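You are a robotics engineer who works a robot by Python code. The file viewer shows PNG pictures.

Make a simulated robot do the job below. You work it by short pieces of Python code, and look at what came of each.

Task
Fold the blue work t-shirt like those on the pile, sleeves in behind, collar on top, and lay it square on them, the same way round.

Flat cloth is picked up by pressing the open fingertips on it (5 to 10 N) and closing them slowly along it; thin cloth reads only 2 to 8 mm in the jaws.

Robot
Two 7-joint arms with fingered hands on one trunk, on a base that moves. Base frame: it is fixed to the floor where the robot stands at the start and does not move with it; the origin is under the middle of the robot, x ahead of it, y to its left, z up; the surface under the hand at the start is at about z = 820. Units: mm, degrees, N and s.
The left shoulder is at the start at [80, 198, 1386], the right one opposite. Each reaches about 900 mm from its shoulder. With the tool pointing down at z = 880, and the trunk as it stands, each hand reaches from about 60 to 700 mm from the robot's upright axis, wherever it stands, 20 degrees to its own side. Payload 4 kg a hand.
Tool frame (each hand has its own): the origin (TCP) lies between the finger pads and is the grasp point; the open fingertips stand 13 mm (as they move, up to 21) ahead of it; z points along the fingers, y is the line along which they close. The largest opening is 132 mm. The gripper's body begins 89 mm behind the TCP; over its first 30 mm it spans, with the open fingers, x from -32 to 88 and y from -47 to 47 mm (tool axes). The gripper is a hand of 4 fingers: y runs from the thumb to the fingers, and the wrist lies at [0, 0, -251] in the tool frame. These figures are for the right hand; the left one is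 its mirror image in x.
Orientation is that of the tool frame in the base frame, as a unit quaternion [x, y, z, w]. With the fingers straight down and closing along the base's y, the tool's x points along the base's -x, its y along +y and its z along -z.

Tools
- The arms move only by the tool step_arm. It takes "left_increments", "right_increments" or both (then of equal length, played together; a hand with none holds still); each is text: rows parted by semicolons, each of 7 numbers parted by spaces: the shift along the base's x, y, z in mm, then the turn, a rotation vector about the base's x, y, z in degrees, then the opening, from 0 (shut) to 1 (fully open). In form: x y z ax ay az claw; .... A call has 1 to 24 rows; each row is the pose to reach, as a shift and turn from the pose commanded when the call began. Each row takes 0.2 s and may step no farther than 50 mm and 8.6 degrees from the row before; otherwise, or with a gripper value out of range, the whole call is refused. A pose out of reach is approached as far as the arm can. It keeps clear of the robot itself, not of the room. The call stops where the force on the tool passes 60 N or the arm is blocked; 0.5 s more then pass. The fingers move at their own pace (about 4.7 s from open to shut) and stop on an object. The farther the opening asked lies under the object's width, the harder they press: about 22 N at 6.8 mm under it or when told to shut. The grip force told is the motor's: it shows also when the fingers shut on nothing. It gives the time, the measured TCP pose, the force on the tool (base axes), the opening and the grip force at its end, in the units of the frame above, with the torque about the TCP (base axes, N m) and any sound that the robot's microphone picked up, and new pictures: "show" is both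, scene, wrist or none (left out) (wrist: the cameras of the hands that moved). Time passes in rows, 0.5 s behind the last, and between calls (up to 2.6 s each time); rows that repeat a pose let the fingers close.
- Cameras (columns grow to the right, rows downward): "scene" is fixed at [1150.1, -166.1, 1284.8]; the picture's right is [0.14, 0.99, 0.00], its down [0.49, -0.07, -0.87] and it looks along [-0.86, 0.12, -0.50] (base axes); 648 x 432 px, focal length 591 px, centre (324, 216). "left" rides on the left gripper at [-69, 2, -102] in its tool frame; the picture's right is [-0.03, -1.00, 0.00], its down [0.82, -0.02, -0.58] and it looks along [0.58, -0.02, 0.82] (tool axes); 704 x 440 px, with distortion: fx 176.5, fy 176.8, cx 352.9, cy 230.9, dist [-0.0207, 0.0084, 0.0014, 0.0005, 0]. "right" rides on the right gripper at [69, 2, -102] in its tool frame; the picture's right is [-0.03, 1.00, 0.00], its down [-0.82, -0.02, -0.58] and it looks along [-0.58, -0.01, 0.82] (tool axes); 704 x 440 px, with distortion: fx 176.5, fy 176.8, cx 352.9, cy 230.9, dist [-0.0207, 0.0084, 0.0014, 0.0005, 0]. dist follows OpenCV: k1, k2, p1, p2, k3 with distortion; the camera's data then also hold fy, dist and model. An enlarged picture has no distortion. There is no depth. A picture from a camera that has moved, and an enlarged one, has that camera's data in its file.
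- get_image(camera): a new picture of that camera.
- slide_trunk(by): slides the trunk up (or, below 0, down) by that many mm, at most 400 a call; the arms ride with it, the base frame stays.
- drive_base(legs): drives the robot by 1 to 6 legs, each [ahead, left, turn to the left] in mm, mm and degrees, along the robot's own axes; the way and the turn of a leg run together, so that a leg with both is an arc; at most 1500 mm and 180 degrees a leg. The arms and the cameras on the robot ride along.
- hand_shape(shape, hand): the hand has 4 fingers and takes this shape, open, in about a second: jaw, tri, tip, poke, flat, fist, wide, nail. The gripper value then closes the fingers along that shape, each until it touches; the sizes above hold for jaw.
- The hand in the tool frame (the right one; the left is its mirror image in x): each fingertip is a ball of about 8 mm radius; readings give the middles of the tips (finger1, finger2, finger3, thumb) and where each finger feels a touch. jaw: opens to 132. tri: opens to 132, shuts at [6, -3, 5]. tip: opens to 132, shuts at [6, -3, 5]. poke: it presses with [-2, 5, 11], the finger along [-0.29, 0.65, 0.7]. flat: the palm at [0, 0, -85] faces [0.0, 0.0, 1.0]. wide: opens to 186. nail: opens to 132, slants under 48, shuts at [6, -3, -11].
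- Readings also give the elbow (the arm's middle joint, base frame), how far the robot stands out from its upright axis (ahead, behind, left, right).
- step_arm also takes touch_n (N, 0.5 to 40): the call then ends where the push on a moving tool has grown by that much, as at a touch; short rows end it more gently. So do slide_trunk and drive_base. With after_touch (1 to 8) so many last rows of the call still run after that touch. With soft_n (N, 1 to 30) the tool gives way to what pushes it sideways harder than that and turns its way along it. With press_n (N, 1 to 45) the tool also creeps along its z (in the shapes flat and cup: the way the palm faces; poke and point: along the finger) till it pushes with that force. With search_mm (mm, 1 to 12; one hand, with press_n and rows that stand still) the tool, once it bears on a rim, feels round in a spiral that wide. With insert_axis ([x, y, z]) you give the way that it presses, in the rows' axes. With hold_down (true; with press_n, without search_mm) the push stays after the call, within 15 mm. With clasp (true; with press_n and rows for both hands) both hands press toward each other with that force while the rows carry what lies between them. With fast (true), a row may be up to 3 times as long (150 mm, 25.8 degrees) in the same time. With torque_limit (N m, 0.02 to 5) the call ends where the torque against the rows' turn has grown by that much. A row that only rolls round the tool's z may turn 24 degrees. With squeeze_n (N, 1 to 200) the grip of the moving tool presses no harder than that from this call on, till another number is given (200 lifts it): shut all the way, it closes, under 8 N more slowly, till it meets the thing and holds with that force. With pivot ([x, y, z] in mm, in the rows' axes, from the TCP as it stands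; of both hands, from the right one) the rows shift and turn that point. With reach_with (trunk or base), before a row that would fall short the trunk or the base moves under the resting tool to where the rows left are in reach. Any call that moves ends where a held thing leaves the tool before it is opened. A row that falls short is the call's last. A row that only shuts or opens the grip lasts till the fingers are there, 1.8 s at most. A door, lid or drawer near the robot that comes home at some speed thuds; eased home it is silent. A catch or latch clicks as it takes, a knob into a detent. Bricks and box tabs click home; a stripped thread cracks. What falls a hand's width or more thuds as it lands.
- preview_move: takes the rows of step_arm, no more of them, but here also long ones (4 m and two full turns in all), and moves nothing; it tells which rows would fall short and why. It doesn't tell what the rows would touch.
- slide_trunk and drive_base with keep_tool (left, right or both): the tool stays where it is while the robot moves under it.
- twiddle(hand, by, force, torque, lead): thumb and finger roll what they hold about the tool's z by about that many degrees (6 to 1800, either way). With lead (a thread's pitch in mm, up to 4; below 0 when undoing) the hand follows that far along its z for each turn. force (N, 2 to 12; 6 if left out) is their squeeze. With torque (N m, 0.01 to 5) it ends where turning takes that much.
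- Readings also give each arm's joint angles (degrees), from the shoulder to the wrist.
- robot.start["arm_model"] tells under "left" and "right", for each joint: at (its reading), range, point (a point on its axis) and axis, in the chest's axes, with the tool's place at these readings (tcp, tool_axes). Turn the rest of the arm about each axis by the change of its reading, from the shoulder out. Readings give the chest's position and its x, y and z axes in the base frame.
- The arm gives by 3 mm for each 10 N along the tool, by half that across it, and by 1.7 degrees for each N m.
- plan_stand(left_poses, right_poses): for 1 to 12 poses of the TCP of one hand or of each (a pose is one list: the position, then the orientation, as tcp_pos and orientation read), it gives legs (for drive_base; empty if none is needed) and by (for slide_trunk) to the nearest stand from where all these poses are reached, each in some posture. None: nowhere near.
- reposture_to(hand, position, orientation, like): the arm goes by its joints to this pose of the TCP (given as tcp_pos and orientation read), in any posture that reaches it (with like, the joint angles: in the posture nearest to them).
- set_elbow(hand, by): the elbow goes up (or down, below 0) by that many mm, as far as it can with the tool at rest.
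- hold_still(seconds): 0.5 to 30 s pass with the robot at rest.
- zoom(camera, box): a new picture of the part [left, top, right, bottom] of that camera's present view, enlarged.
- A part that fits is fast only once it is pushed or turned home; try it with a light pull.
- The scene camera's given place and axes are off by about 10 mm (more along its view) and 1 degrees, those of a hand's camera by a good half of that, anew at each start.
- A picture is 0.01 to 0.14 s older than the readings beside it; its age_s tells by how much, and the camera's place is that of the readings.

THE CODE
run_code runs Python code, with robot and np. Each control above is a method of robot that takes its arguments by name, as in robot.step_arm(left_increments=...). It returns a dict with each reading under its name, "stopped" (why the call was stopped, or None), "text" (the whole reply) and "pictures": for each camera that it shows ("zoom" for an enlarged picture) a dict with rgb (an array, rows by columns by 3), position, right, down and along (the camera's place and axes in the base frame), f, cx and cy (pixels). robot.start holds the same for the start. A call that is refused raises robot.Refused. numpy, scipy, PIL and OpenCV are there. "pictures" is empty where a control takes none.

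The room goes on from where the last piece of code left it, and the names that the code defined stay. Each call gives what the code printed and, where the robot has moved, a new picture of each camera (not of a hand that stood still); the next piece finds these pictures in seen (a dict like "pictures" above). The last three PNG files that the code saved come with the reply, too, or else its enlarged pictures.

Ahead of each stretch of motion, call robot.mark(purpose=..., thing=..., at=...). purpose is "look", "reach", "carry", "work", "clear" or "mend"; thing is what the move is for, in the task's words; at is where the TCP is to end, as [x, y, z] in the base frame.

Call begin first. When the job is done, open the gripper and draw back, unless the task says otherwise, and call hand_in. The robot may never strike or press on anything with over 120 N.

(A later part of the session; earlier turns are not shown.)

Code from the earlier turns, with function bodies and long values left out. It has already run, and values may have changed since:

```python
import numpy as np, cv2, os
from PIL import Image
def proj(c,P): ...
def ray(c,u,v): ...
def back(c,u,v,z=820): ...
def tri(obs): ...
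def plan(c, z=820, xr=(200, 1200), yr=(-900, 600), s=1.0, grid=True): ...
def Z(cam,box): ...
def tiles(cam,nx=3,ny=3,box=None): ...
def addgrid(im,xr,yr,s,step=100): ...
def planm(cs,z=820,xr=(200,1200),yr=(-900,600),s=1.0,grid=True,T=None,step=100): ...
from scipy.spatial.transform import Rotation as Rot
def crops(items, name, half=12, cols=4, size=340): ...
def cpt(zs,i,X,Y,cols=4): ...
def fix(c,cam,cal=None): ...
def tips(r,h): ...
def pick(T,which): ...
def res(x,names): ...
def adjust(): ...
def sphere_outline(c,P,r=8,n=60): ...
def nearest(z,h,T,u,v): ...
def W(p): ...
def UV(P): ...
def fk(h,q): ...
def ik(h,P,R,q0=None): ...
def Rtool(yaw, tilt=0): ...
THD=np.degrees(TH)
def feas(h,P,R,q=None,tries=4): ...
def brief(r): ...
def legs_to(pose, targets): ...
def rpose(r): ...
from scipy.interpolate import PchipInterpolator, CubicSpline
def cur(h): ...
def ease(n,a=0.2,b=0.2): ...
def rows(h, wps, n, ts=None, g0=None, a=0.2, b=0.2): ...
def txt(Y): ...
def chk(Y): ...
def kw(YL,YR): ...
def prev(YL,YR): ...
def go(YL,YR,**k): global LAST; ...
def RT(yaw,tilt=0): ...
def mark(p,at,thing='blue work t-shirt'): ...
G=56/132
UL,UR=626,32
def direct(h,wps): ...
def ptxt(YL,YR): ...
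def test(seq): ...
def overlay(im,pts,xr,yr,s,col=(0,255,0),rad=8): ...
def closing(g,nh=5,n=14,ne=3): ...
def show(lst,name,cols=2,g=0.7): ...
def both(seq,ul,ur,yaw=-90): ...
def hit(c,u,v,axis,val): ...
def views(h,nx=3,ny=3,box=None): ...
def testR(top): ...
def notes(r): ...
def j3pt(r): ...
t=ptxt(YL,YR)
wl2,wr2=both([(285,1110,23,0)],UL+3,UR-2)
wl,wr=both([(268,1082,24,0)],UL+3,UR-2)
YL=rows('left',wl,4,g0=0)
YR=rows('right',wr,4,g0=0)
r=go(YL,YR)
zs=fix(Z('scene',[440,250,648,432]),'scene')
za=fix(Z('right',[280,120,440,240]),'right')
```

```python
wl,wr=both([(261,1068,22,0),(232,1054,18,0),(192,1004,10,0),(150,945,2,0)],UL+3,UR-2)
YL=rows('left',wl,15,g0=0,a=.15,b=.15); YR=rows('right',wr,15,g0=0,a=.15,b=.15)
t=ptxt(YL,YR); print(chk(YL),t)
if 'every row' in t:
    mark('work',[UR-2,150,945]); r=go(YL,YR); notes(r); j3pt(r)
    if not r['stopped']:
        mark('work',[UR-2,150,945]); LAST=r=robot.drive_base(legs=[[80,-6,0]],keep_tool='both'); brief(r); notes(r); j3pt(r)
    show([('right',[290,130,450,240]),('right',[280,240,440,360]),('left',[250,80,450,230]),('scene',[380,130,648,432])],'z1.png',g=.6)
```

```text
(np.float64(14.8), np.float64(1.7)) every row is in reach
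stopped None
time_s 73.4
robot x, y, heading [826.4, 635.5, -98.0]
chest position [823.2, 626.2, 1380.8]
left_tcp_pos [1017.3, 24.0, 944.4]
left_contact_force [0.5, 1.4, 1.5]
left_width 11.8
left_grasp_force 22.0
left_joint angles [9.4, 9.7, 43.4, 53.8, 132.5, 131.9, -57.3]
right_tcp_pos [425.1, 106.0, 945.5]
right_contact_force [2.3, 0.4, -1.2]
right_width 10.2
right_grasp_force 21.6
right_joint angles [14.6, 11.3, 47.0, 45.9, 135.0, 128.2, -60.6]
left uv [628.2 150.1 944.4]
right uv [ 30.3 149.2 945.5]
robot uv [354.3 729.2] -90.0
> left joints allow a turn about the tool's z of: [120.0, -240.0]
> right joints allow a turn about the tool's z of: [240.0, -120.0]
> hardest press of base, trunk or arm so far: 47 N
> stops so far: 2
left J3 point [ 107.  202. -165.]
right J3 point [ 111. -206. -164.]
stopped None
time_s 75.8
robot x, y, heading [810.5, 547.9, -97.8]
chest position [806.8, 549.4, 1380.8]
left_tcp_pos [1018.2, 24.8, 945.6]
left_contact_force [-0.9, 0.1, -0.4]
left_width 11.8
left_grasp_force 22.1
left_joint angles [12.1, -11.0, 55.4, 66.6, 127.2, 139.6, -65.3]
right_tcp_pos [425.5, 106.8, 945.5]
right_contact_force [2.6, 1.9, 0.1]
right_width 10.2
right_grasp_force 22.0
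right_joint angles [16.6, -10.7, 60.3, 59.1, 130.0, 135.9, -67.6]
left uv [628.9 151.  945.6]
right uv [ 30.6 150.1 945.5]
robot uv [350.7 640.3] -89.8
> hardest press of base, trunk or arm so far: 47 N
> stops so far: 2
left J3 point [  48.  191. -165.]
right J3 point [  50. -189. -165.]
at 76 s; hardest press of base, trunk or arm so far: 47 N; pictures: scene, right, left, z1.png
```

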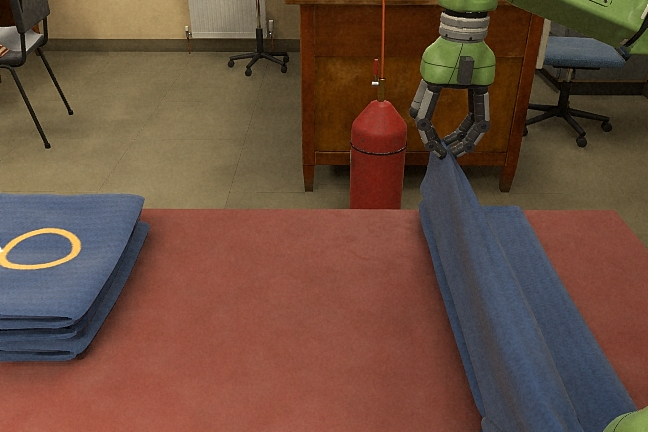

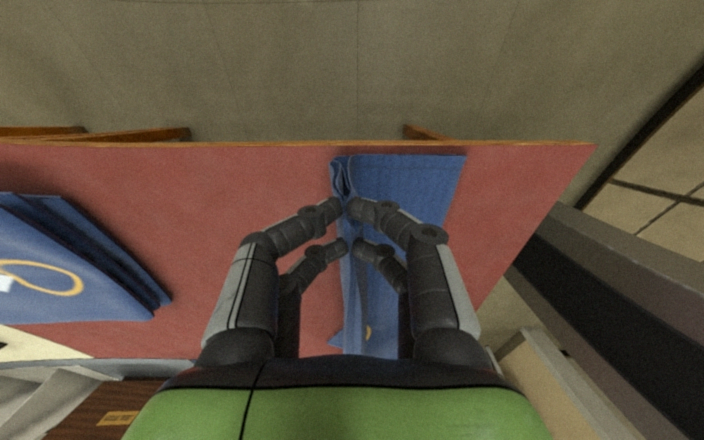

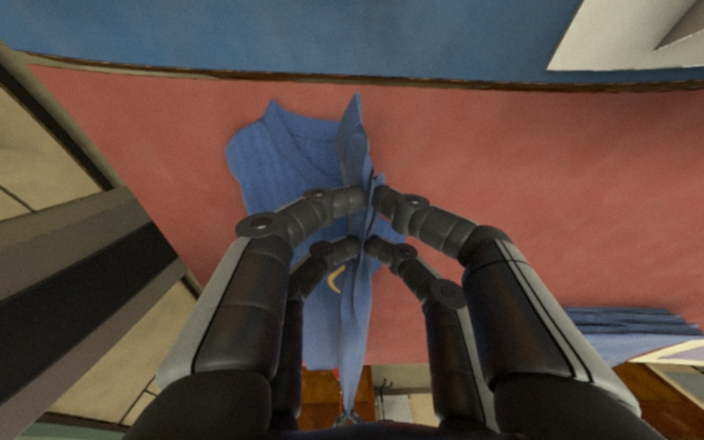

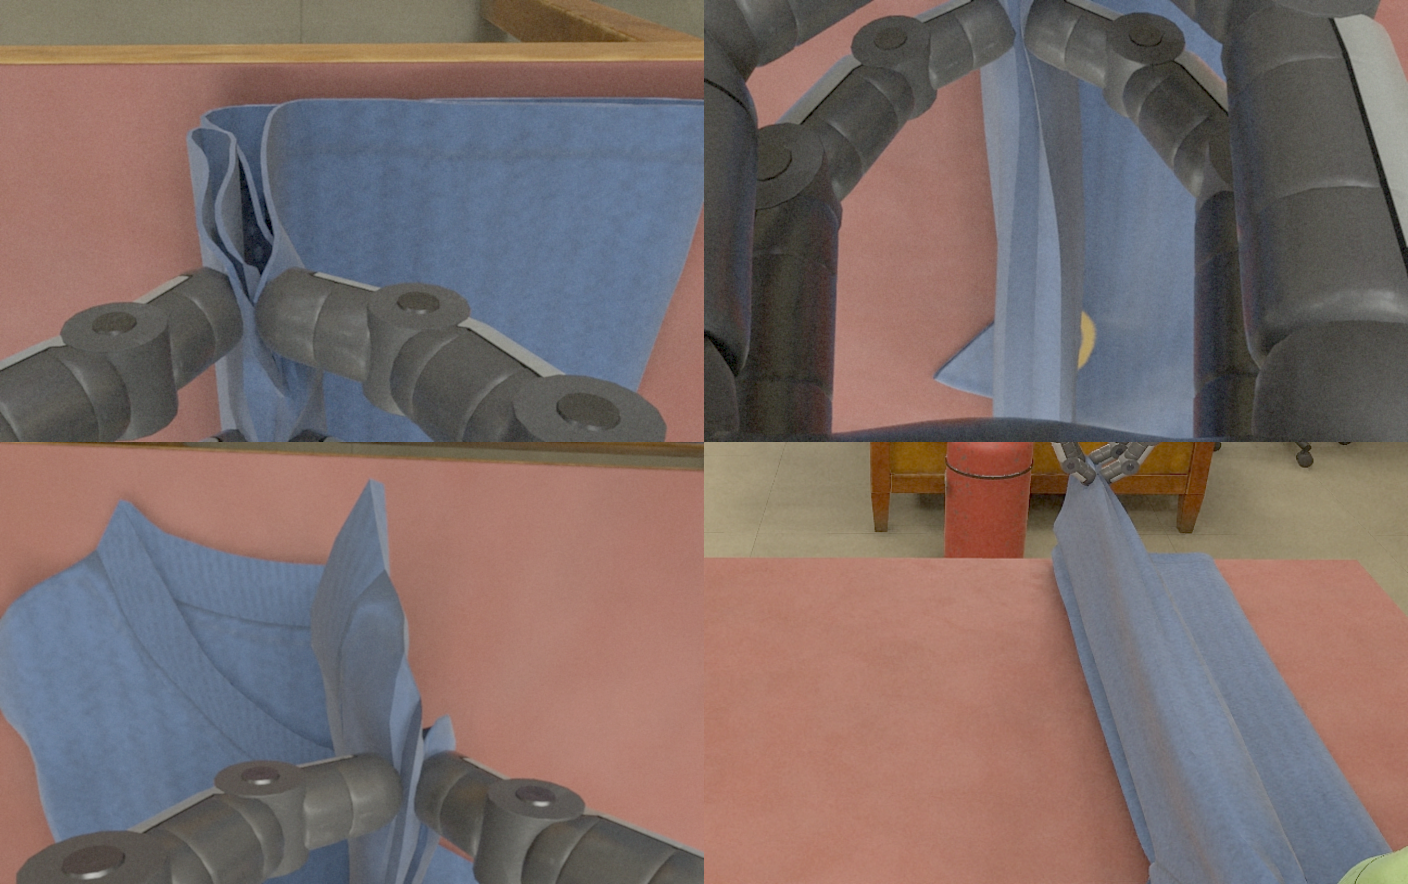

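```python
za=fix(Z('right',[290,130,480,240]),'right'); zc=fix(Z('right',[290,130,450,240]),'right')
print('flap edge',hit(zc,207,124,0,3),hit(zc,207,124,0,6),'inner foot',hit(zc,205,115,2,830))
full=fix(robot.get_image(camera='right')['pictures']['right'],'right'); print('fold L',hit(full,467,156,2,828))
wl,wr=both([(133,923,0,0),(100,909,-1,0),(66,876,-2,0),(36,846,-2,0)],UL+3,UR-2)
YL=rows('left',wl,13,g0=0,a=.15,b=.2); YR=rows('right',wr,13,g0=0,a=.15,b=.2)
t=ptxt(YL,YR); print(chk(YL),t)
if 'every row' in t:
    mark('work',[UR-2,36,846]); r=go(YL,YR); notes(r)
    show([('right',[280,140,460,250]),('right',[280,240,440,360]),('left',[250,80,450,230]),('scene',[300,170,648,432])],'z1.png',g=.6)
```

```text
flap edge [  3.  128.3 849.7] [  6.  126.6 837.5] inner foot [  5.3 125.1 830. ]
fold L [  2.9 283.8 828. ]
(np.float64(14.1), np.float64(1.1)) every row is in reach
stopped None
time_s 80.5
robot x, y, heading [810.6, 548.0, -97.8]
chest position [806.5, 547.6, 1380.8]
left_tcp_pos [1001.6, -89.1, 845.4]
left_contact_force [-0.8, 1.9, 0.9]
left_width 11.8
left_grasp_force 21.6
left_joint angles [9.0, 31.4, 17.6, 37.2, 145.7, 106.8, -42.9]
right_tcp_pos [408.8, -6.8, 846.0]
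right_contact_force [1.1, -0.4, 0.7]
right_width 10.1
right_grasp_force 22.4
right_joint angles [12.7, 33.4, 19.0, 31.6, 147.3, 103.7, -45.1]
left uv [628.3  35.9 845.4]
right uv [ 29.8  35.2 846. ]
robot uv [350.8 640.4] -89.8
> left joints allow a turn about the tool's z of: [130.0, -210.0]
> right joints allow a turn about the tool's z of: [220.0, -130.0]
> hardest press of base, trunk or arm so far: 47 N
> stops so far: 2
at 81 s; hardest press of base, trunk or arm so far: 47 N; pictures: scene, right, left, z1.png
```

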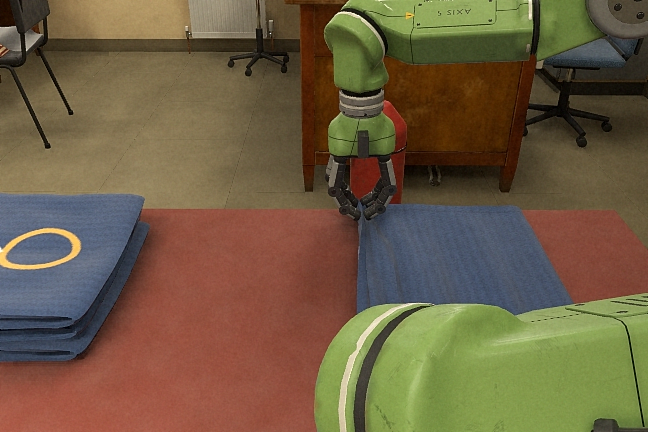

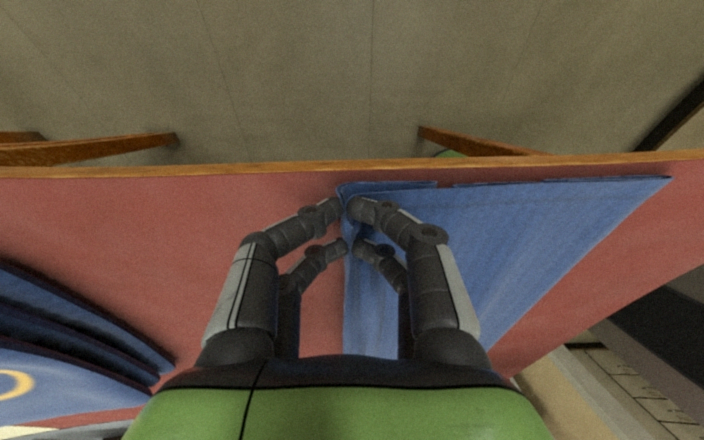

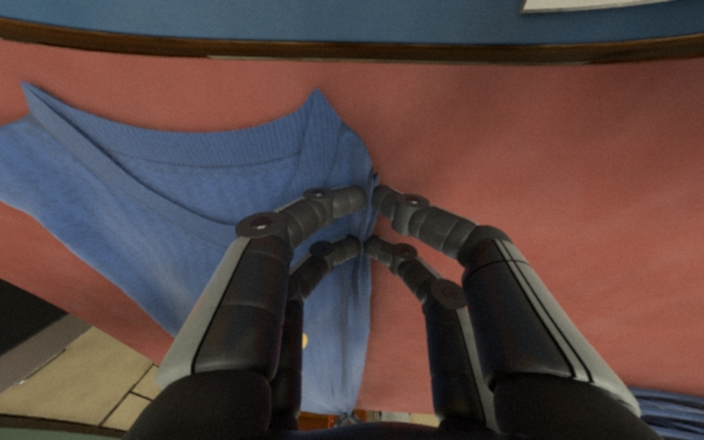

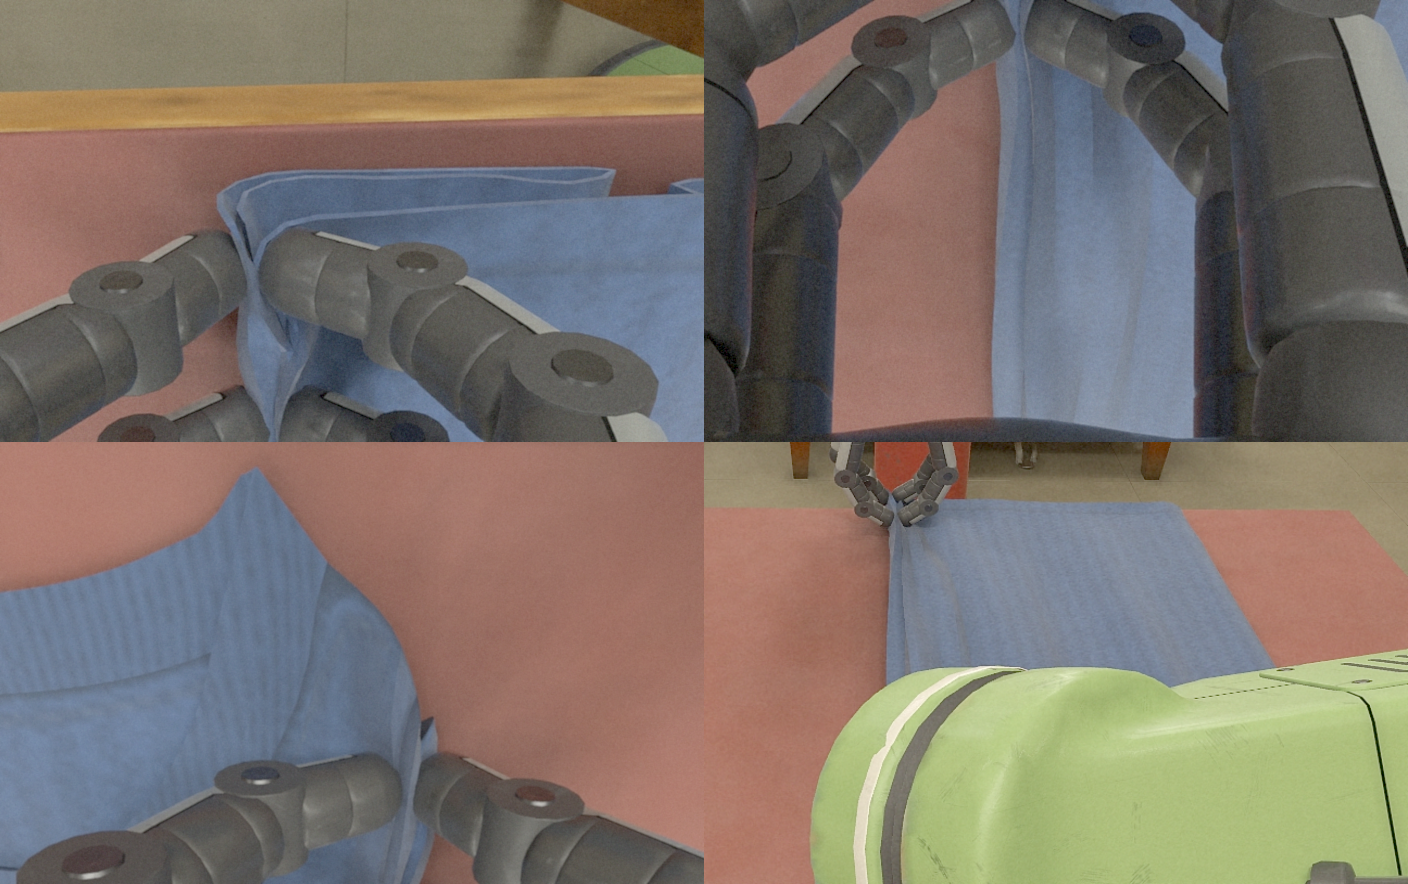

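```python
zc=fix(Z('right',[280,140,460,250]),'right')
print('flapR edge',hit(zc,613,171,2,824),'flapL edge',hit(zc,672,184,2,824),'fold R',hit(zc,220,195,0,3))
VR=views('right',2,1,[300,150,704,380]); VS=views('scene',1,1,[300,180,648,330]); VL=views('left',2,2,[0,50,420,420])
Image.fromarray(np.hstack([planm(v,z=828,s=1.2,xr=(-30,730),yr=(-30,350),T=W,step=50) for v in (VR,VS,VL)])).save('p1.png')
```

```text
flapR edge [  1.4 104.  824. ] flapL edge [  4.4 116.7 824. ] fold R [  3.   26.5 826.9]
at 81 s; hardest press of base, trunk or arm so far: 47 N; pictures: p1.png
```

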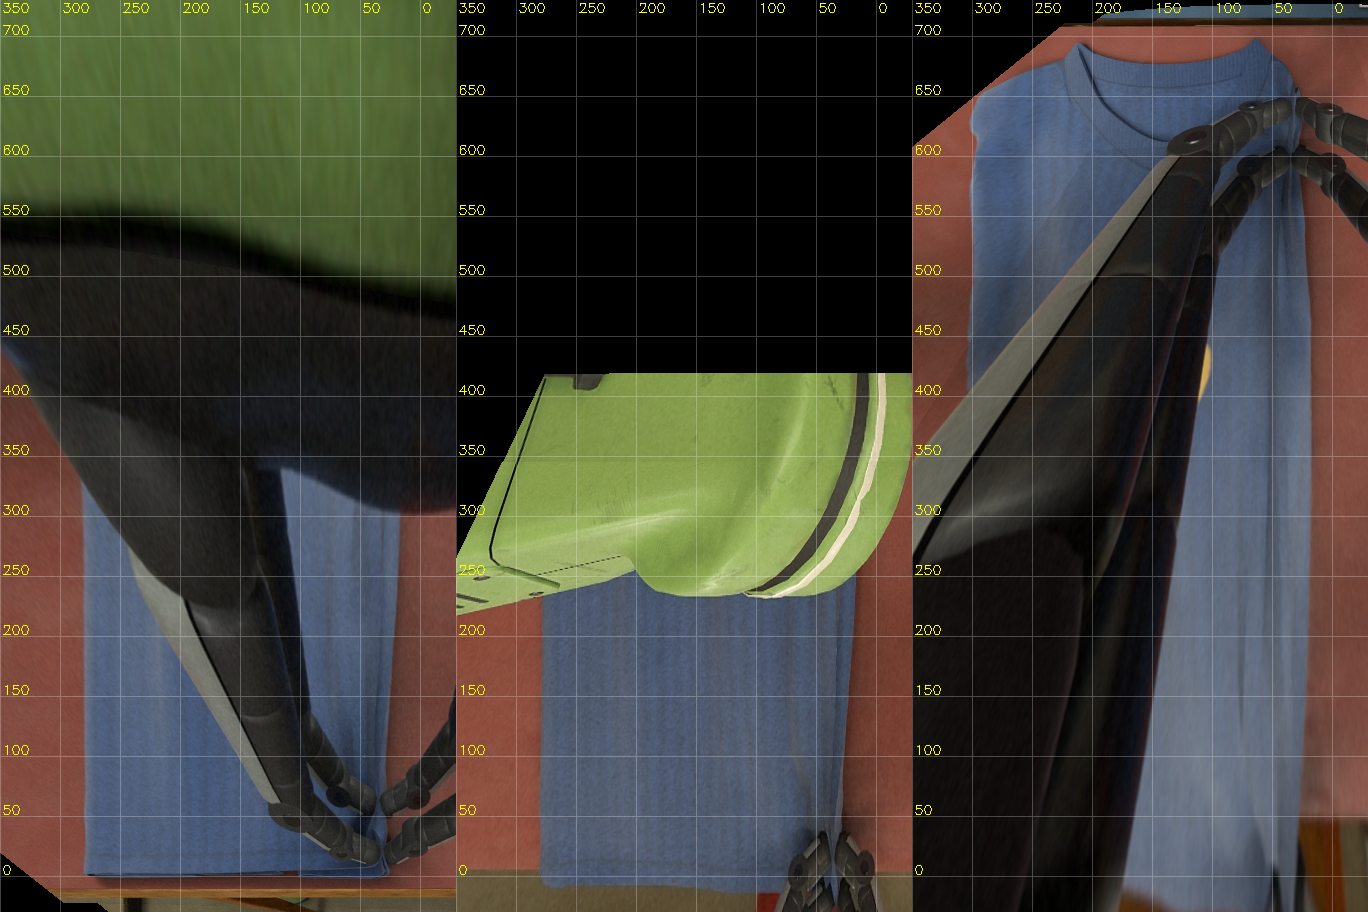

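```python
def release2(h,wps,nopen,g1,n,shift):
    Y0=np.zeros((nopen,7)); Y0[:,6]=np.linspace(0.09,g1,nopen+1)[1:]
    d=W(np.array(shift,float))-W(np.zeros(3)); Y0[:,:3]=np.outer(np.arange(1,nopen+1)/nopen,d)
    p0,r0,g=cur(h)
    P=[d]+[W(w[0])-p0 for w in wps]
    A=[np.zeros(3)]+[np.degrees((Rot.from_matrix(w[1])*r0.inv()).as_rotvec()) for w in wps]
    X=np.hstack([P,A,np.array([g1]+[w[2] for w in wps])[:,None]])
    dd=np.linalg.norm(np.diff(X[:,:3],axis=0),axis=1)*np.array([1.8]+[1]*(len(wps)-1)); ts=np.concatenate([[0],np.cumsum(dd)])/dd.sum()
    return np.vstack([Y0,PchipInterpolator(ts,X)(ease(n,.3,.2))])
G2=74/132
YL=release2('left',[([627,28,885],RT(-90,0),G),([570,55,945],RT(-90,5),G2),([455,105,985],RT(-90,12),G2)],7,0.33,15,(-1,-6,2))
YR=release2('right',[([31,28,885],RT(-90,0),G),([100,55,945],RT(-90,5),G2),([247,105,985],RT(-90,12),G2)],7,0.33,15,(1,-6,2))
t=ptxt(YL,YR); print(chk(YL),chk(YR),t)
if 'every row' in t:
    mark('clear',[247,105,985]); r=go(YL,YR); notes(r); j3pt(r)
```

```text
(np.float64(27.3), np.float64(1.5)) (np.float64(31.7), np.float64(1.5)) every row is in reach
stopped None
time_s 88.0
robot x, y, heading [810.6, 548.0, -97.8]
chest position [806.8, 548.8, 1380.8]
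left_tcp_pos [840.6, 3.0, 985.9]
left_contact_force [0.5, 0.9, 1.8]
left_width 73.9
left_grasp_force 0.0
left_joint angles [-12.4, -5.6, 50.5, 73.5, 126.6, 135.2, -39.0]
right_tcp_pos [634.2, 31.4, 984.1]
right_contact_force [1.0, 0.2, 0.9]
right_width 73.4
right_grasp_force 0.0
right_joint angles [-13.8, -7.1, 54.6, 69.0, 128.3, 132.2, -35.8]
left uv [456.1 104.8 985.9]
right uv [247.7 104.3 984.1]
robot uv [350.8 640.4] -89.8
> left joints allow a turn about the tool's z of: [140.0, -220.0]
> right joints allow a turn about the tool's z of: [220.0, -150.0]
> hardest press of base, trunk or arm so far: 47 N
> stops so far: 2
left J3 point [  63.  201. -167.]
right J3 point [  59. -202. -166.]
at 88 s; hardest press of base, trunk or arm so far: 47 N; pictures: scene, right, left
```

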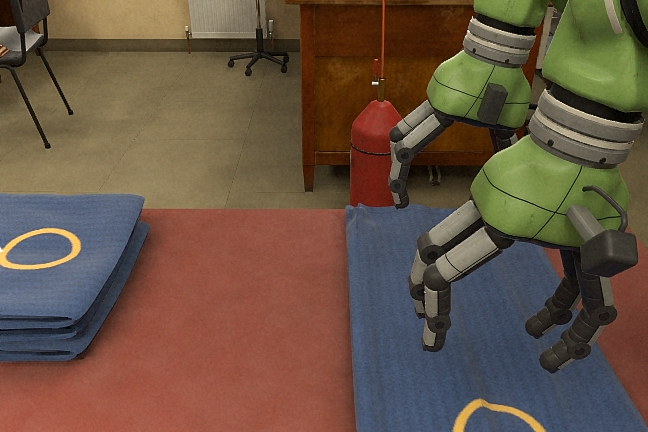

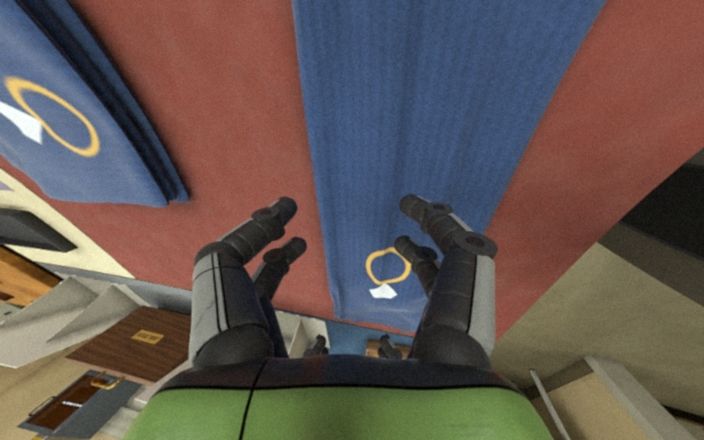

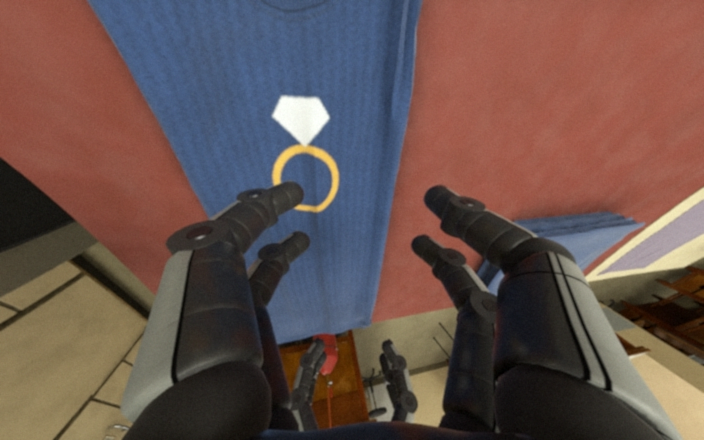

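```python
S7=dict(seen)
VR7=views('right',3,3,[0,0,620,350]); VL7=views('left',3,3,[80,0,660,350]); VS7=views('scene',2,2,[300,180,648,432])
Image.fromarray(np.hstack([planm(v,z=831,s=1.2,xr=(-30,730),yr=(-30,350),T=W,step=50) for v in (VR7,VS7,VL7)])).save('p1.png')
Image.fromarray(np.hstack([planm(v,z=872,s=1.6,xr=(0,400),yr=(-670,-230),T=W,step=50) for v in (VR7,VL7)])).save('p2.png')
show([('right',[0,40,200,220]),('left',[470,190,660,300]),('scene',[330,190,480,300]),('right',[310,220,450,345])],'z1.png',g=.6)
```

```text
at 88 s; hardest press of base, trunk or arm so far: 47 N; pictures: p1.png, p2.png, z1.png
```

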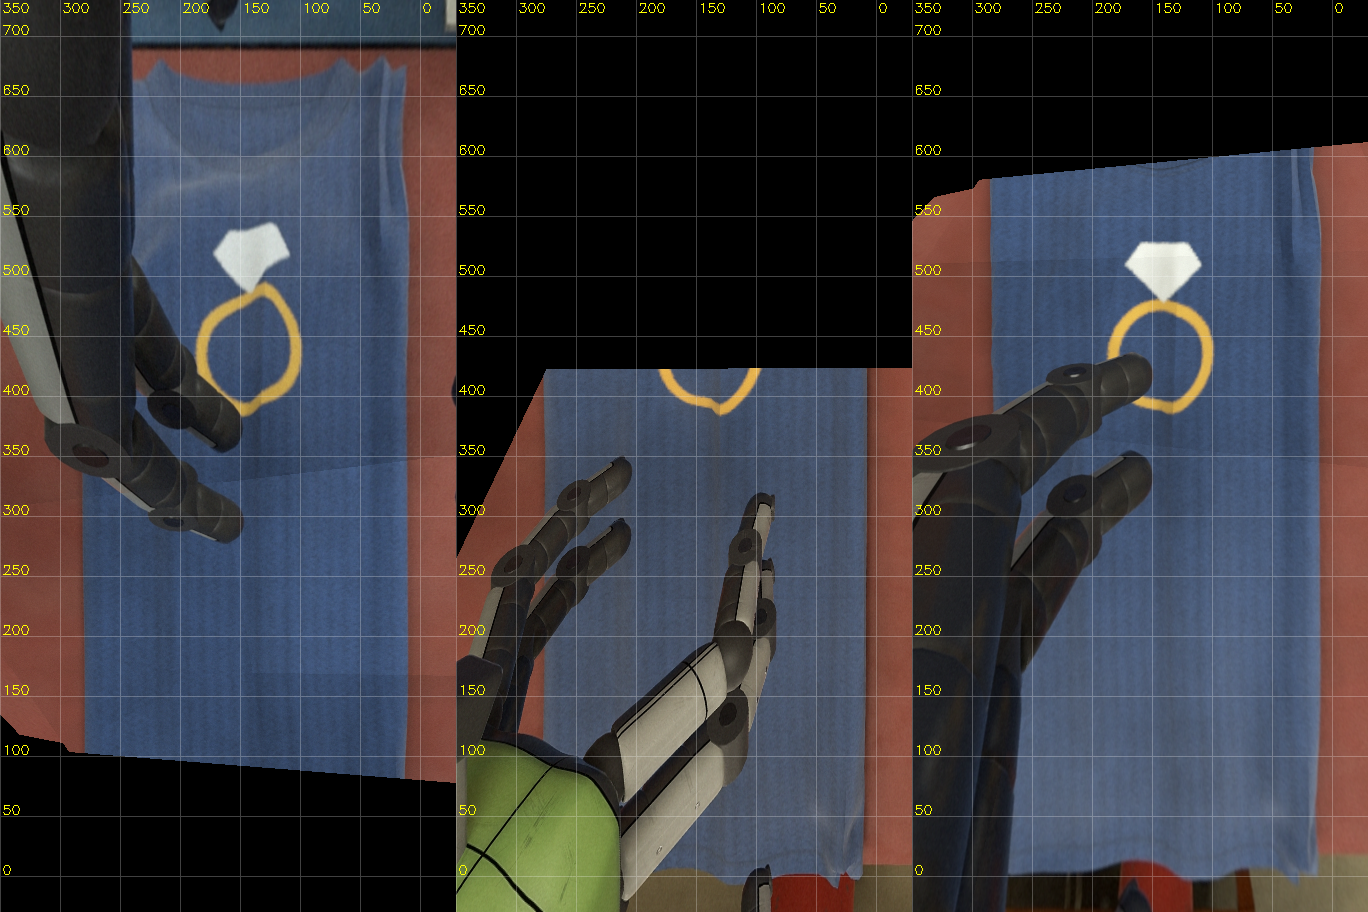

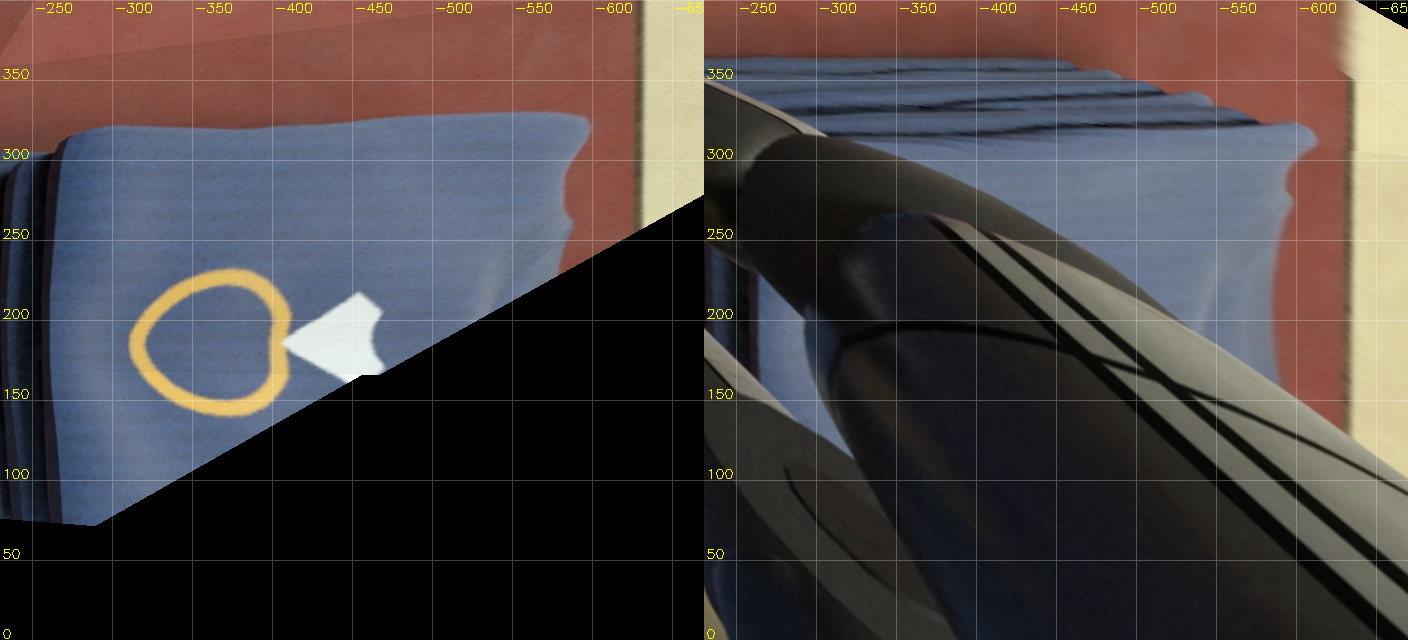

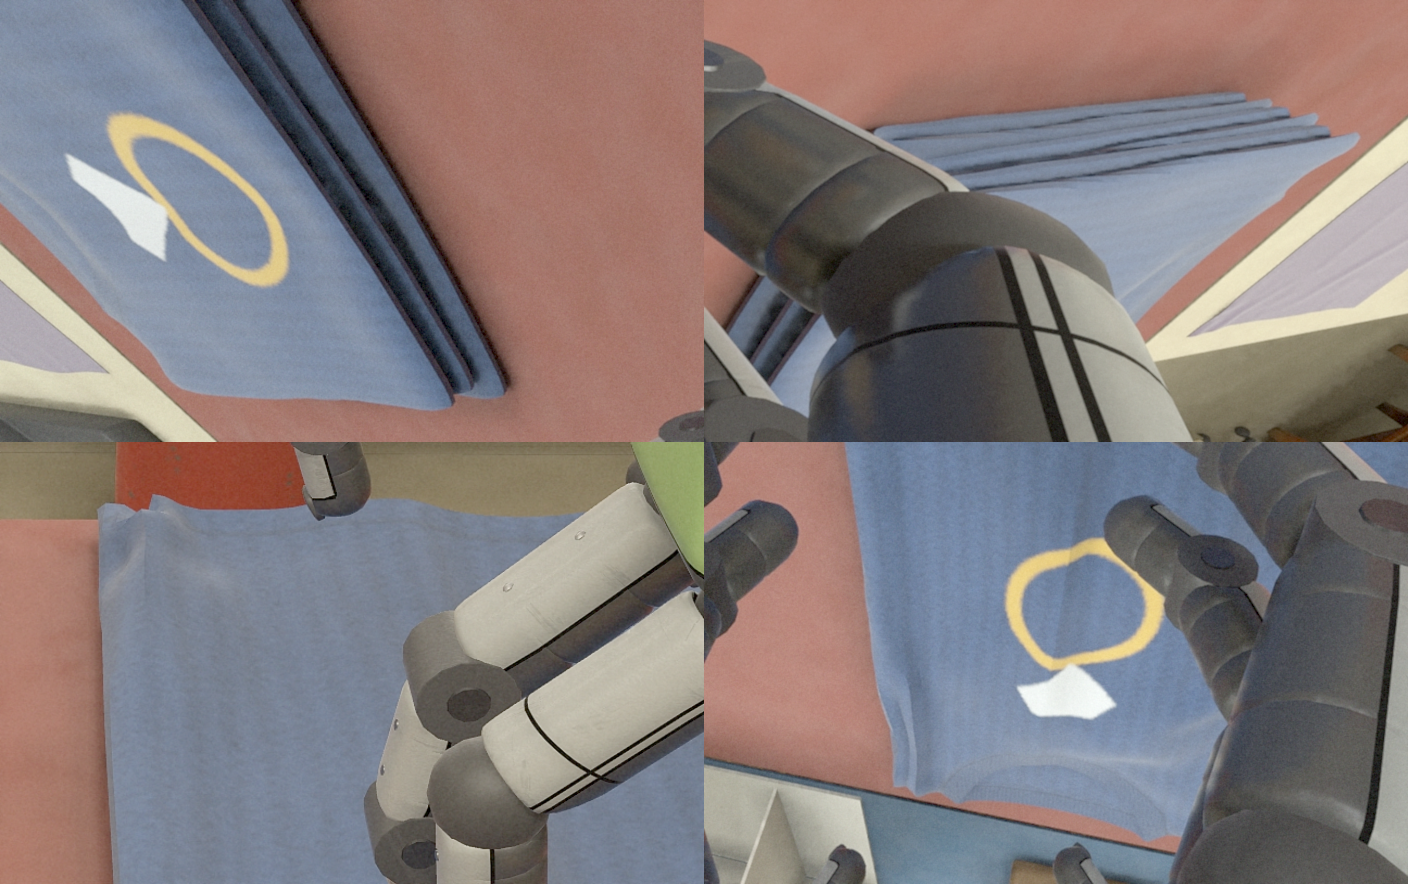

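```python
L=legs_to(rpose(LAST),[(215,772,-90),(50,790,-88),(-350,388,0),(-256,145,0)]); print(L)
mark('reach',[280,41,985]); LAST=r=robot.drive_base(legs=L); brief(r); notes(r)
```

```text
[[-131.8, -135.6, -0.2], [-20.9, -164.7, 2.0], [-9.4, -626.9, 88.0], [94.0, -243.0, 0.0]]
stopped None
time_s 96.5
robot x, y, heading [124.7, 149.5, -9.0]
chest position [128.0, 147.6, 1380.8]
left_tcp_pos [674.1, 170.1, 985.4]
left_contact_force [-0.9, -0.2, 1.1]
left_width 73.9
left_grasp_force 0.1
left_joint angles [-12.4, -5.5, 50.4, 73.3, 126.7, 135.3, -39.1]
right_tcp_pos [641.5, -36.1, 984.0]
right_contact_force [1.2, 1.9, 0.4]
right_width 73.4
right_grasp_force 0.1
right_joint angles [-13.7, -7.2, 54.7, 69.1, 128.3, 132.3, -35.9]
left uv [268.  247.2 985.4]
right uv [264.3  38.5 984. ]
robot uv [-273.2  150.7] -1.0
> hardest press of base, trunk or arm so far: 47 N
> stops so far: 2
> cut short: leg 3
at 96 s; hardest press of base, trunk or arm so far: 47 N; pictures: scene, right, left
```

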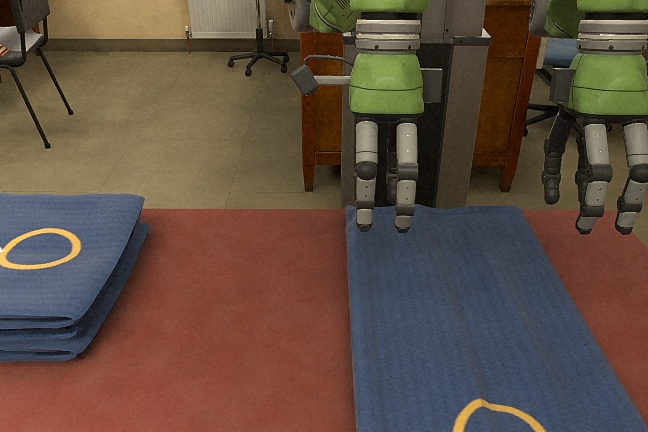

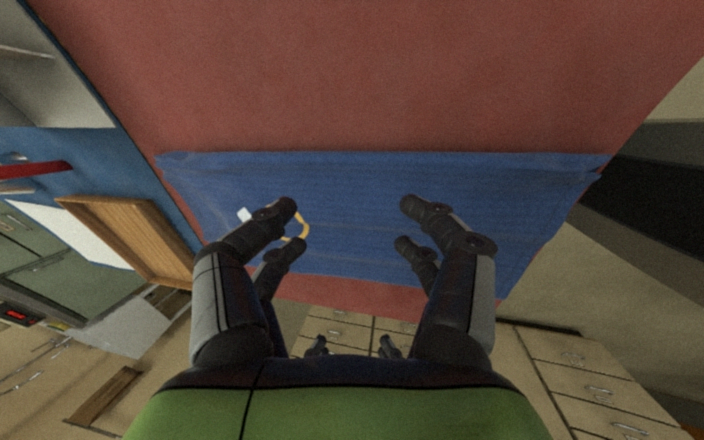

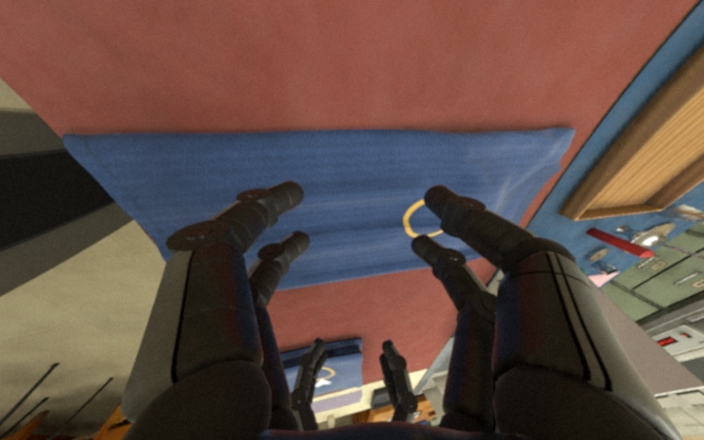

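```python
S8=dict(seen)
VR8=views('right',3,2,[140,130,630,330]); VL8=views('left',3,2,[50,110,600,310])
Image.fromarray(np.hstack([planm(v,z=829,s=1.3,xr=(-30,730),yr=(-30,350),T=W,step=50) for v in (VR8,VL8)])).save('p1.png')
def ikw(h,p,R,pose,chest,q=None):
    # p in uvz, R in base axes, pose=(u,v,heading)
    Rb=Rot.from_euler('z',pose[2]+THD,degrees=True).as_matrix()
    P=Rb.T@(W(p)-W([pose[0],pose[1],0]))-[0,0,chest]
    q,e=ik(h,P,Rb.T@R,q); return q,e,np.round(P+[0,0,chest])
def run_ik(steps):
    for h,i in (('left',0),('right',1)):
        q=np.array(LAST[h+'_joint angles'],float)
        for n,pose,chest,pl,pr,yaw,tilt in steps:
            q,e,P=ikw(h,(pl,pr)[i],RT(yaw,tilt),pose,chest,q); print(h,n,round(e,1),P,np.round(q),np.round(fk(h,q)[2][2]))
A0=rpose(LAST); A1=(-190,-10,-58)
steps=[('pinch',A0,1381,[337,247,838],[337,44,838],0,0),('l1',A0,1381,[390,247,950],[390,44,950],0,8),('l2',A0,1381,[450,247,1100],[450,44,1100],0,22),
 ('top',A0,1381,[470,247,1245],[470,44,1245],0,35),
 ('over',A1,1381,[288,-600,1245],[86,-600,1245],-90,35),('d1',A1,1381,[288,-520,1170],[86,-520,1170],-90,30),('d2',A1,1381,[288,-400,1020],[86,-400,1020],-90,20),('end',A1,1381,[288,-292,905],[86,-292,905],-90,10)]
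run_ik(steps)
```

```text
left pinch 0.0 [608. 107. 838.] [-10.  32.  15.  39. 148. 103. -21.] [ 167.  183. -142.]
left l1 0.0 [661. 108. 950.] [ -9.  31.  26.  44. 141. 114. -27.] [ 165.  183. -143.]
left l2 0.0 [ 721.  109. 1100.] [ -9.  36.  35.  47. 136. 118. -31.] [ 176.  182. -136.]
left top 0.0 [ 741.  110. 1245.] [-10.  40.  43.  50. 131. 122. -34.] [ 185.  179. -128.]
left over 0.0 [ 754.   93. 1245.] [ -3.  47.  38.  44. 155. 120. -63.] [ 202.  191. -114.]
left d1 0.0 [ 686.  135. 1170.] [  0.  25.  49.  56. 149. 130. -72.] [ 151.  198. -152.]
left d2 0.0 [ 584.  199. 1020.] [  6.  -0.  51.  69. 145. 130. -81.] [  78.  197. -168.]
left end 0.0 [492. 256. 905.] [ 12. -14.  47.  73. 144. 124. -86.] [  40.  189. -163.]
right pinch 0.0 [612. -96. 838.] [-11.  33.  16.  35. 149. 101. -21.] [ 170. -180. -140.]
right l1 0.0 [665. -95. 950.] [-11.  33.  27.  40. 142. 111. -27.] [ 168. -181. -141.]
right l2 0.0 [ 725.  -94. 1100.] [-10.  37.  36.  43. 138. 116. -30.] [ 178. -179. -134.]
right top 0.0 [ 745.  -93. 1245.] [-11.  41.  45.  47. 133. 120. -33.] [ 186. -177. -127.]
right over 0.0 [ 647.  -79. 1245.] [-24.  26.  63.  45.  94. 142. -16.] [ 147. -168. -151.]
right d1 0.0 [ 579.  -36. 1170.] [-30.   9.  69.  52.  91. 148. -14.] [ 103. -184. -165.]
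right d2 0.0 [ 477.   27. 1020.] [-40.  -5.  57.  68. 101. 146.   5.] [  68. -207. -167.]
right end 0.0 [385.  85. 905.] [-49.  -7.  41.  73. 120. 134.  28.] [  67. -212. -167.]
at 96 s; hardest press of base, trunk or arm so far: 47 N; pictures: p1.png
```

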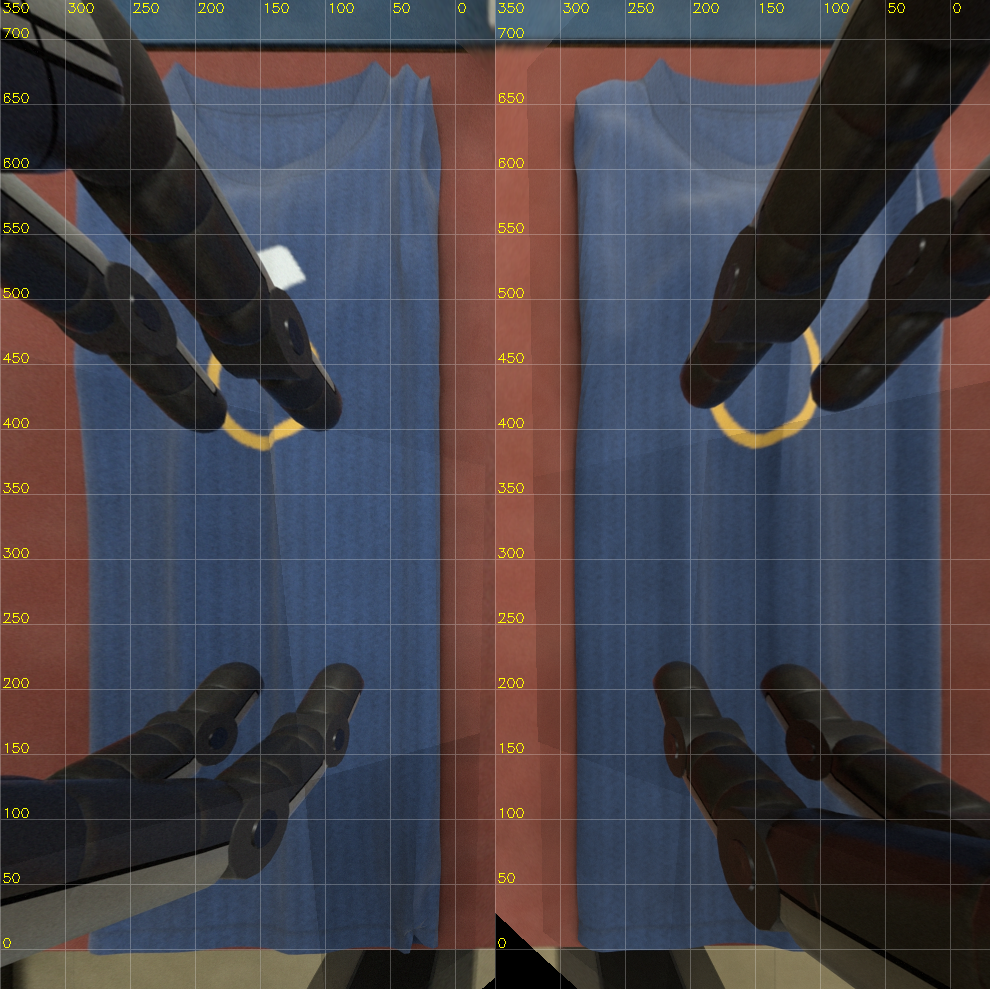

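```python
def lay_steps(A1,chest,tl=(38,36,30,20)):
    return [('over',A1,chest,[290,-600,1245],[84,-600,1245],-90,tl[0]),('d1',A1,chest,[290,-520,1170],[84,-520,1170],-90,tl[1]),('d2',A1,chest,[290,-400,1020],[84,-400,1020],-90,tl[2]),('end',A1,chest,[290,-292,905],[84,-292,905],-90,tl[3])]
Q0={'left':np.array([-10,40,43,50,131,122,-34.]),'right':np.array([-11,41,45,47,133,120,-33.])}
for psi in (-50,-60,-70,-80):
    for u0 in (-170,-230):
        for v0 in (-40,20,80):
            out=[]
            for h,i in (('left',0),('right',1)):
                q=Q0[h].copy(); E=[];Q=[]
                for n,pose,chest,pl,pr,yaw,tilt in lay_steps((u0,v0,psi),1381):
                    q,e,P=ikw(h,(pl,pr)[i],RT(yaw,tilt),pose,chest,q); E.append(e); Q.append(q)
                Q=np.array(Q); out.append(f"{h[0]} e{max(E):.0f} J1 {Q[:,0].min():.0f}..{Q[:,0].max():.0f} J2>{Q[:,1].min():.0f} J34>{(Q[:,2]+Q[:,3]).min():.0f} J5<{Q[:,4].max():.0f} J6<{Q[:,5].max():.0f}")
            print(psi,u0,v0,' | '.join(out))
```

```text
-50 -170 -40 l e0 J1 -11..8 J2>-18 J34>89 J5<158 J6<126 | r e0 J1 -53..-18 J2>-22 J34>125 J5<108 J6<150
-50 -170 20 l e0 J1 -14..1 J2>-8 J34>64 J5<162 J6<116 | r e0 J1 -44..-12 J2>-17 J34>121 J5<111 J6<144
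-50 -170 80 l e15 J1 -17..-4 J2>24 J34>29 J5<164 J6<115 | r e0 J1 -34..-6 J2>-14 J34>107 J5<115 J6<137
-50 -230 -40 l e0 J1 -6..14 J2>-9 J34>75 J5<163 J6<122 | r e0 J1 -53..-22 J2>-7 J34>110 J5<110 J6<147
-50 -230 20 l e6 J1 -10..7 J2>25 J34>41 J5<164 J6<121 | r e0 J1 -45..-16 J2>-3 J34>104 J5<113 J6<141
-50 -230 80 l e40 J1 -14..2 J2>33 J34>27 J5<164 J6<112 | r e0 J1 -37..-11 J2>-1 J34>90 J5<117 J6<133
-60 -170 -40 l e0 J1 -0..22 J2>-25 J34>103 J5<157 J6<131 | r e0 J1 -60..-28 J2>-13 J34>118 J5<110 J6<147
-60 -170 20 l e0 J1 -3..14 J2>-16 J34>82 J5<158 J6<122 | r e0 J1 -51..-22 J2>-9 J34>108 J5<113 J6<140
-60 -170 80 l e0 J1 -6..8 J2>-5 J34>53 J5<164 J6<113 | r e0 J1 -43..-17 J2>-6 J34>94 J5<117 J6<133
-60 -230 -40 l e0 J1 5..28 J2>-15 J34>90 J5<160 J6<128 | r e0 J1 -60..-32 J2>3 J34>101 J5<113 J6<143
-60 -230 20 l e0 J1 2..20 J2>-6 J34>68 J5<164 J6<119 | r e0 J1 -53..-26 J2>5 J34>90 J5<116 J6<136
-60 -230 80 l e15 J1 -2..14 J2>26 J34>36 J5<164 J6<118 | r e0 J1 -45..-21 J2>8 J34>74 J5<119 J6<128
-70 -170 -40 l e0 J1 12..37 J2>-30 J34>114 J5<157 J6<136 | r e0 J1 -67..-37 J2>-4 J34>107 J5<112 J6<143
-70 -170 20 l e0 J1 8..28 J2>-22 J34>96 J5<157 J6<128 | r e0 J1 -58..-32 J2>-2 J34>94 J5<116 J6<135
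-70 -170 80 l e0 J1 5..22 J2>-12 J34>73 J5<160 J6<119 | r e0 J1 -51..-27 J2>2 J34>78 J5<120 J6<127
-70 -230 -40 l e0 J1 18..43 J2>-20 J34>102 J5<159 J6<134 | r e0 J1 -67..-41 J2>11 J34>88 J5<116 J6<138
-70 -230 20 l e0 J1 14..35 J2>-12 J34>83 J5<161 J6<125 | r e0 J1 -60..-36 J2>13 J34>73 J5<119 J6<130
-70 -230 80 l e0 J1 11..28 J2>6 J34>56 J5<164 J6<120 | r e0 J1 -53..-31 J2>17 J34>53 J5<122 J6<121
-80 -170 -40 l e0 J1 25..54 J2>-34 J34>124 J5<158 J6<141 | r e0 J1 -73..-46 J2>2 J34>94 J5<115 J6<137
-80 -170 20 l e0 J1 21..44 J2>-27 J34>107 J5<157 J6<133 | r e0 J1 -65..-41 J2>5 J34>79 J5<118 J6<130
-80 -170 80 l e0 J1 18..36 J2>-18 J34>87 J5<158 J6<124 | r e0 J1 -58..-36 J2>10 J34>59 J5<122 J6<121
-80 -230 -40 l e0 J1 31..59 J2>-24 J34>111 J5<159 J6<138 | r e0 J1 -74..-49 J2>18 J34>72 J5<119 J6<131
-80 -230 20 l e0 J1 26..50 J2>-17 J34>94 J5<160 J6<130 | r e0 J1 -67..-44 J2>21 J34>54 J5<122 J6<123
-80 -230 80 l e0 J1 23..42 J2>-8 J34>73 J5<163 J6<121 | r e49 J1 -61..-40 J2>85 J34>-24 J5<137 J6<92
at 96 s; hardest press of base, trunk or arm so far: 47 N; pictures: none, as the robot has not moved
```

```python
def rel(p,yaw,A,B):
    # pose given for stand A -> the same pose relative to the robot when it stands at B
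    a=np.radians(B[2]-A[2]); d=np.array(p[:2],float)-A[:2]
    return [B[0]+d[0]*np.cos(a)-d[1]*np.sin(a),B[1]+d[0]*np.sin(a)+d[1]*np.cos(a),p[2]],yaw+B[2]-A[2]
G3=66/132; UF=337; VL_,VR_=252,45
A1=np.array([-190,55,-70.])
def emu(tl):
    out=[]
    for vv,i in ((VL_,3),(VR_,4)):
        w=[([UF,vv,840],RT(0,0),0),([390,vv,950],RT(0,8),0),([450,vv,1100],RT(0,22),0),([475,vv,1245],RT(0,tl[0]),0)]
        for s in lay_steps(A1,1381,tl):
            p,y=rel(s[i],-90,A1,A0); w.append((p,RT(y,s[6]),0))
        out.append(w)
    return ptxt(direct('left',out[0]),direct('right',out[1]))
for tl in [(34,32,26,12),(30,28,22,8),(26,24,16,4),(38,36,30,20)]: print(tl,emu(tl)[:400])
YL=rows('left',[([325,VL_,900],RT(0,3),G3),([UF,VL_,862],RT(0,0),G3),([UF,VL_,843],RT(0,0),G3)],11,b=.4)
YR=rows('right',[([325,VR_,900],RT(0,3),G3),([UF,VR_,862],RT(0,0),G3),([UF,VR_,843],RT(0,0),G3)],11,b=.4)
t=ptxt(YL,YR); print(chk(YL),t)
if 'every row' in t:
    mark('reach',[UF,VR_,840]); r=go(YL,YR); notes(r)
    o=[]
    for h,yr in (('left',(130,330)),('right',(-30,170))):
        xr=(230,450); im=planm([fix(robot.get_image(camera=h)['pictures'][h],h)],z=828,s=3,xr=xr,yr=yr,T=W,step=50)
        o.append(overlay(im,UV(tips(LAST,h)),xr,yr,3))
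    Image.fromarray(np.hstack(o)).save('p1.png')
```

```text
(34, 32, 26, 12) every row is in reach
(30, 28, 22, 8) every row is in reach
(26, 24, 16, 4) every row is in reach
(38, 36, 30, 20) every row is in reach
(np.float64(19.1), np.float64(1.7)) every row is in reach
stopped None
time_s 99.2
robot x, y, heading [124.6, 149.6, -9.0]
chest position [129.0, 149.8, 1380.8]
left_tcp_pos [742.4, 166.8, 842.9]
left_contact_force [-1.0, -0.5, 1.2]
left_width 66.4
left_grasp_force 0.1
left_joint angles [-9.0, 28.5, 17.3, 42.4, 146.1, 106.4, -23.8]
right_tcp_pos [714.5, -37.3, 843.5]
right_contact_force [-0.9, 1.6, 0.0]
right_width 66.9
right_grasp_force 0.0
right_joint angles [-11.5, 31.2, 18.1, 36.5, 147.4, 103.4, -22.0]
left uv [336.1 253.4 842.9]
right uv [336.8  47.4 843.5]
robot uv [-273.3  150.7] -1.0
> left joints allow a turn about the tool's z of: [150.0, -190.0]
> right joints allow a turn about the tool's z of: [190.0, -150.0]
> hardest press of base, trunk or arm so far: 47 N
> stops so far: 2
at 99 s; hardest press of base, trunk or arm so far: 47 N; pictures: scene, right, left, p1.png
```

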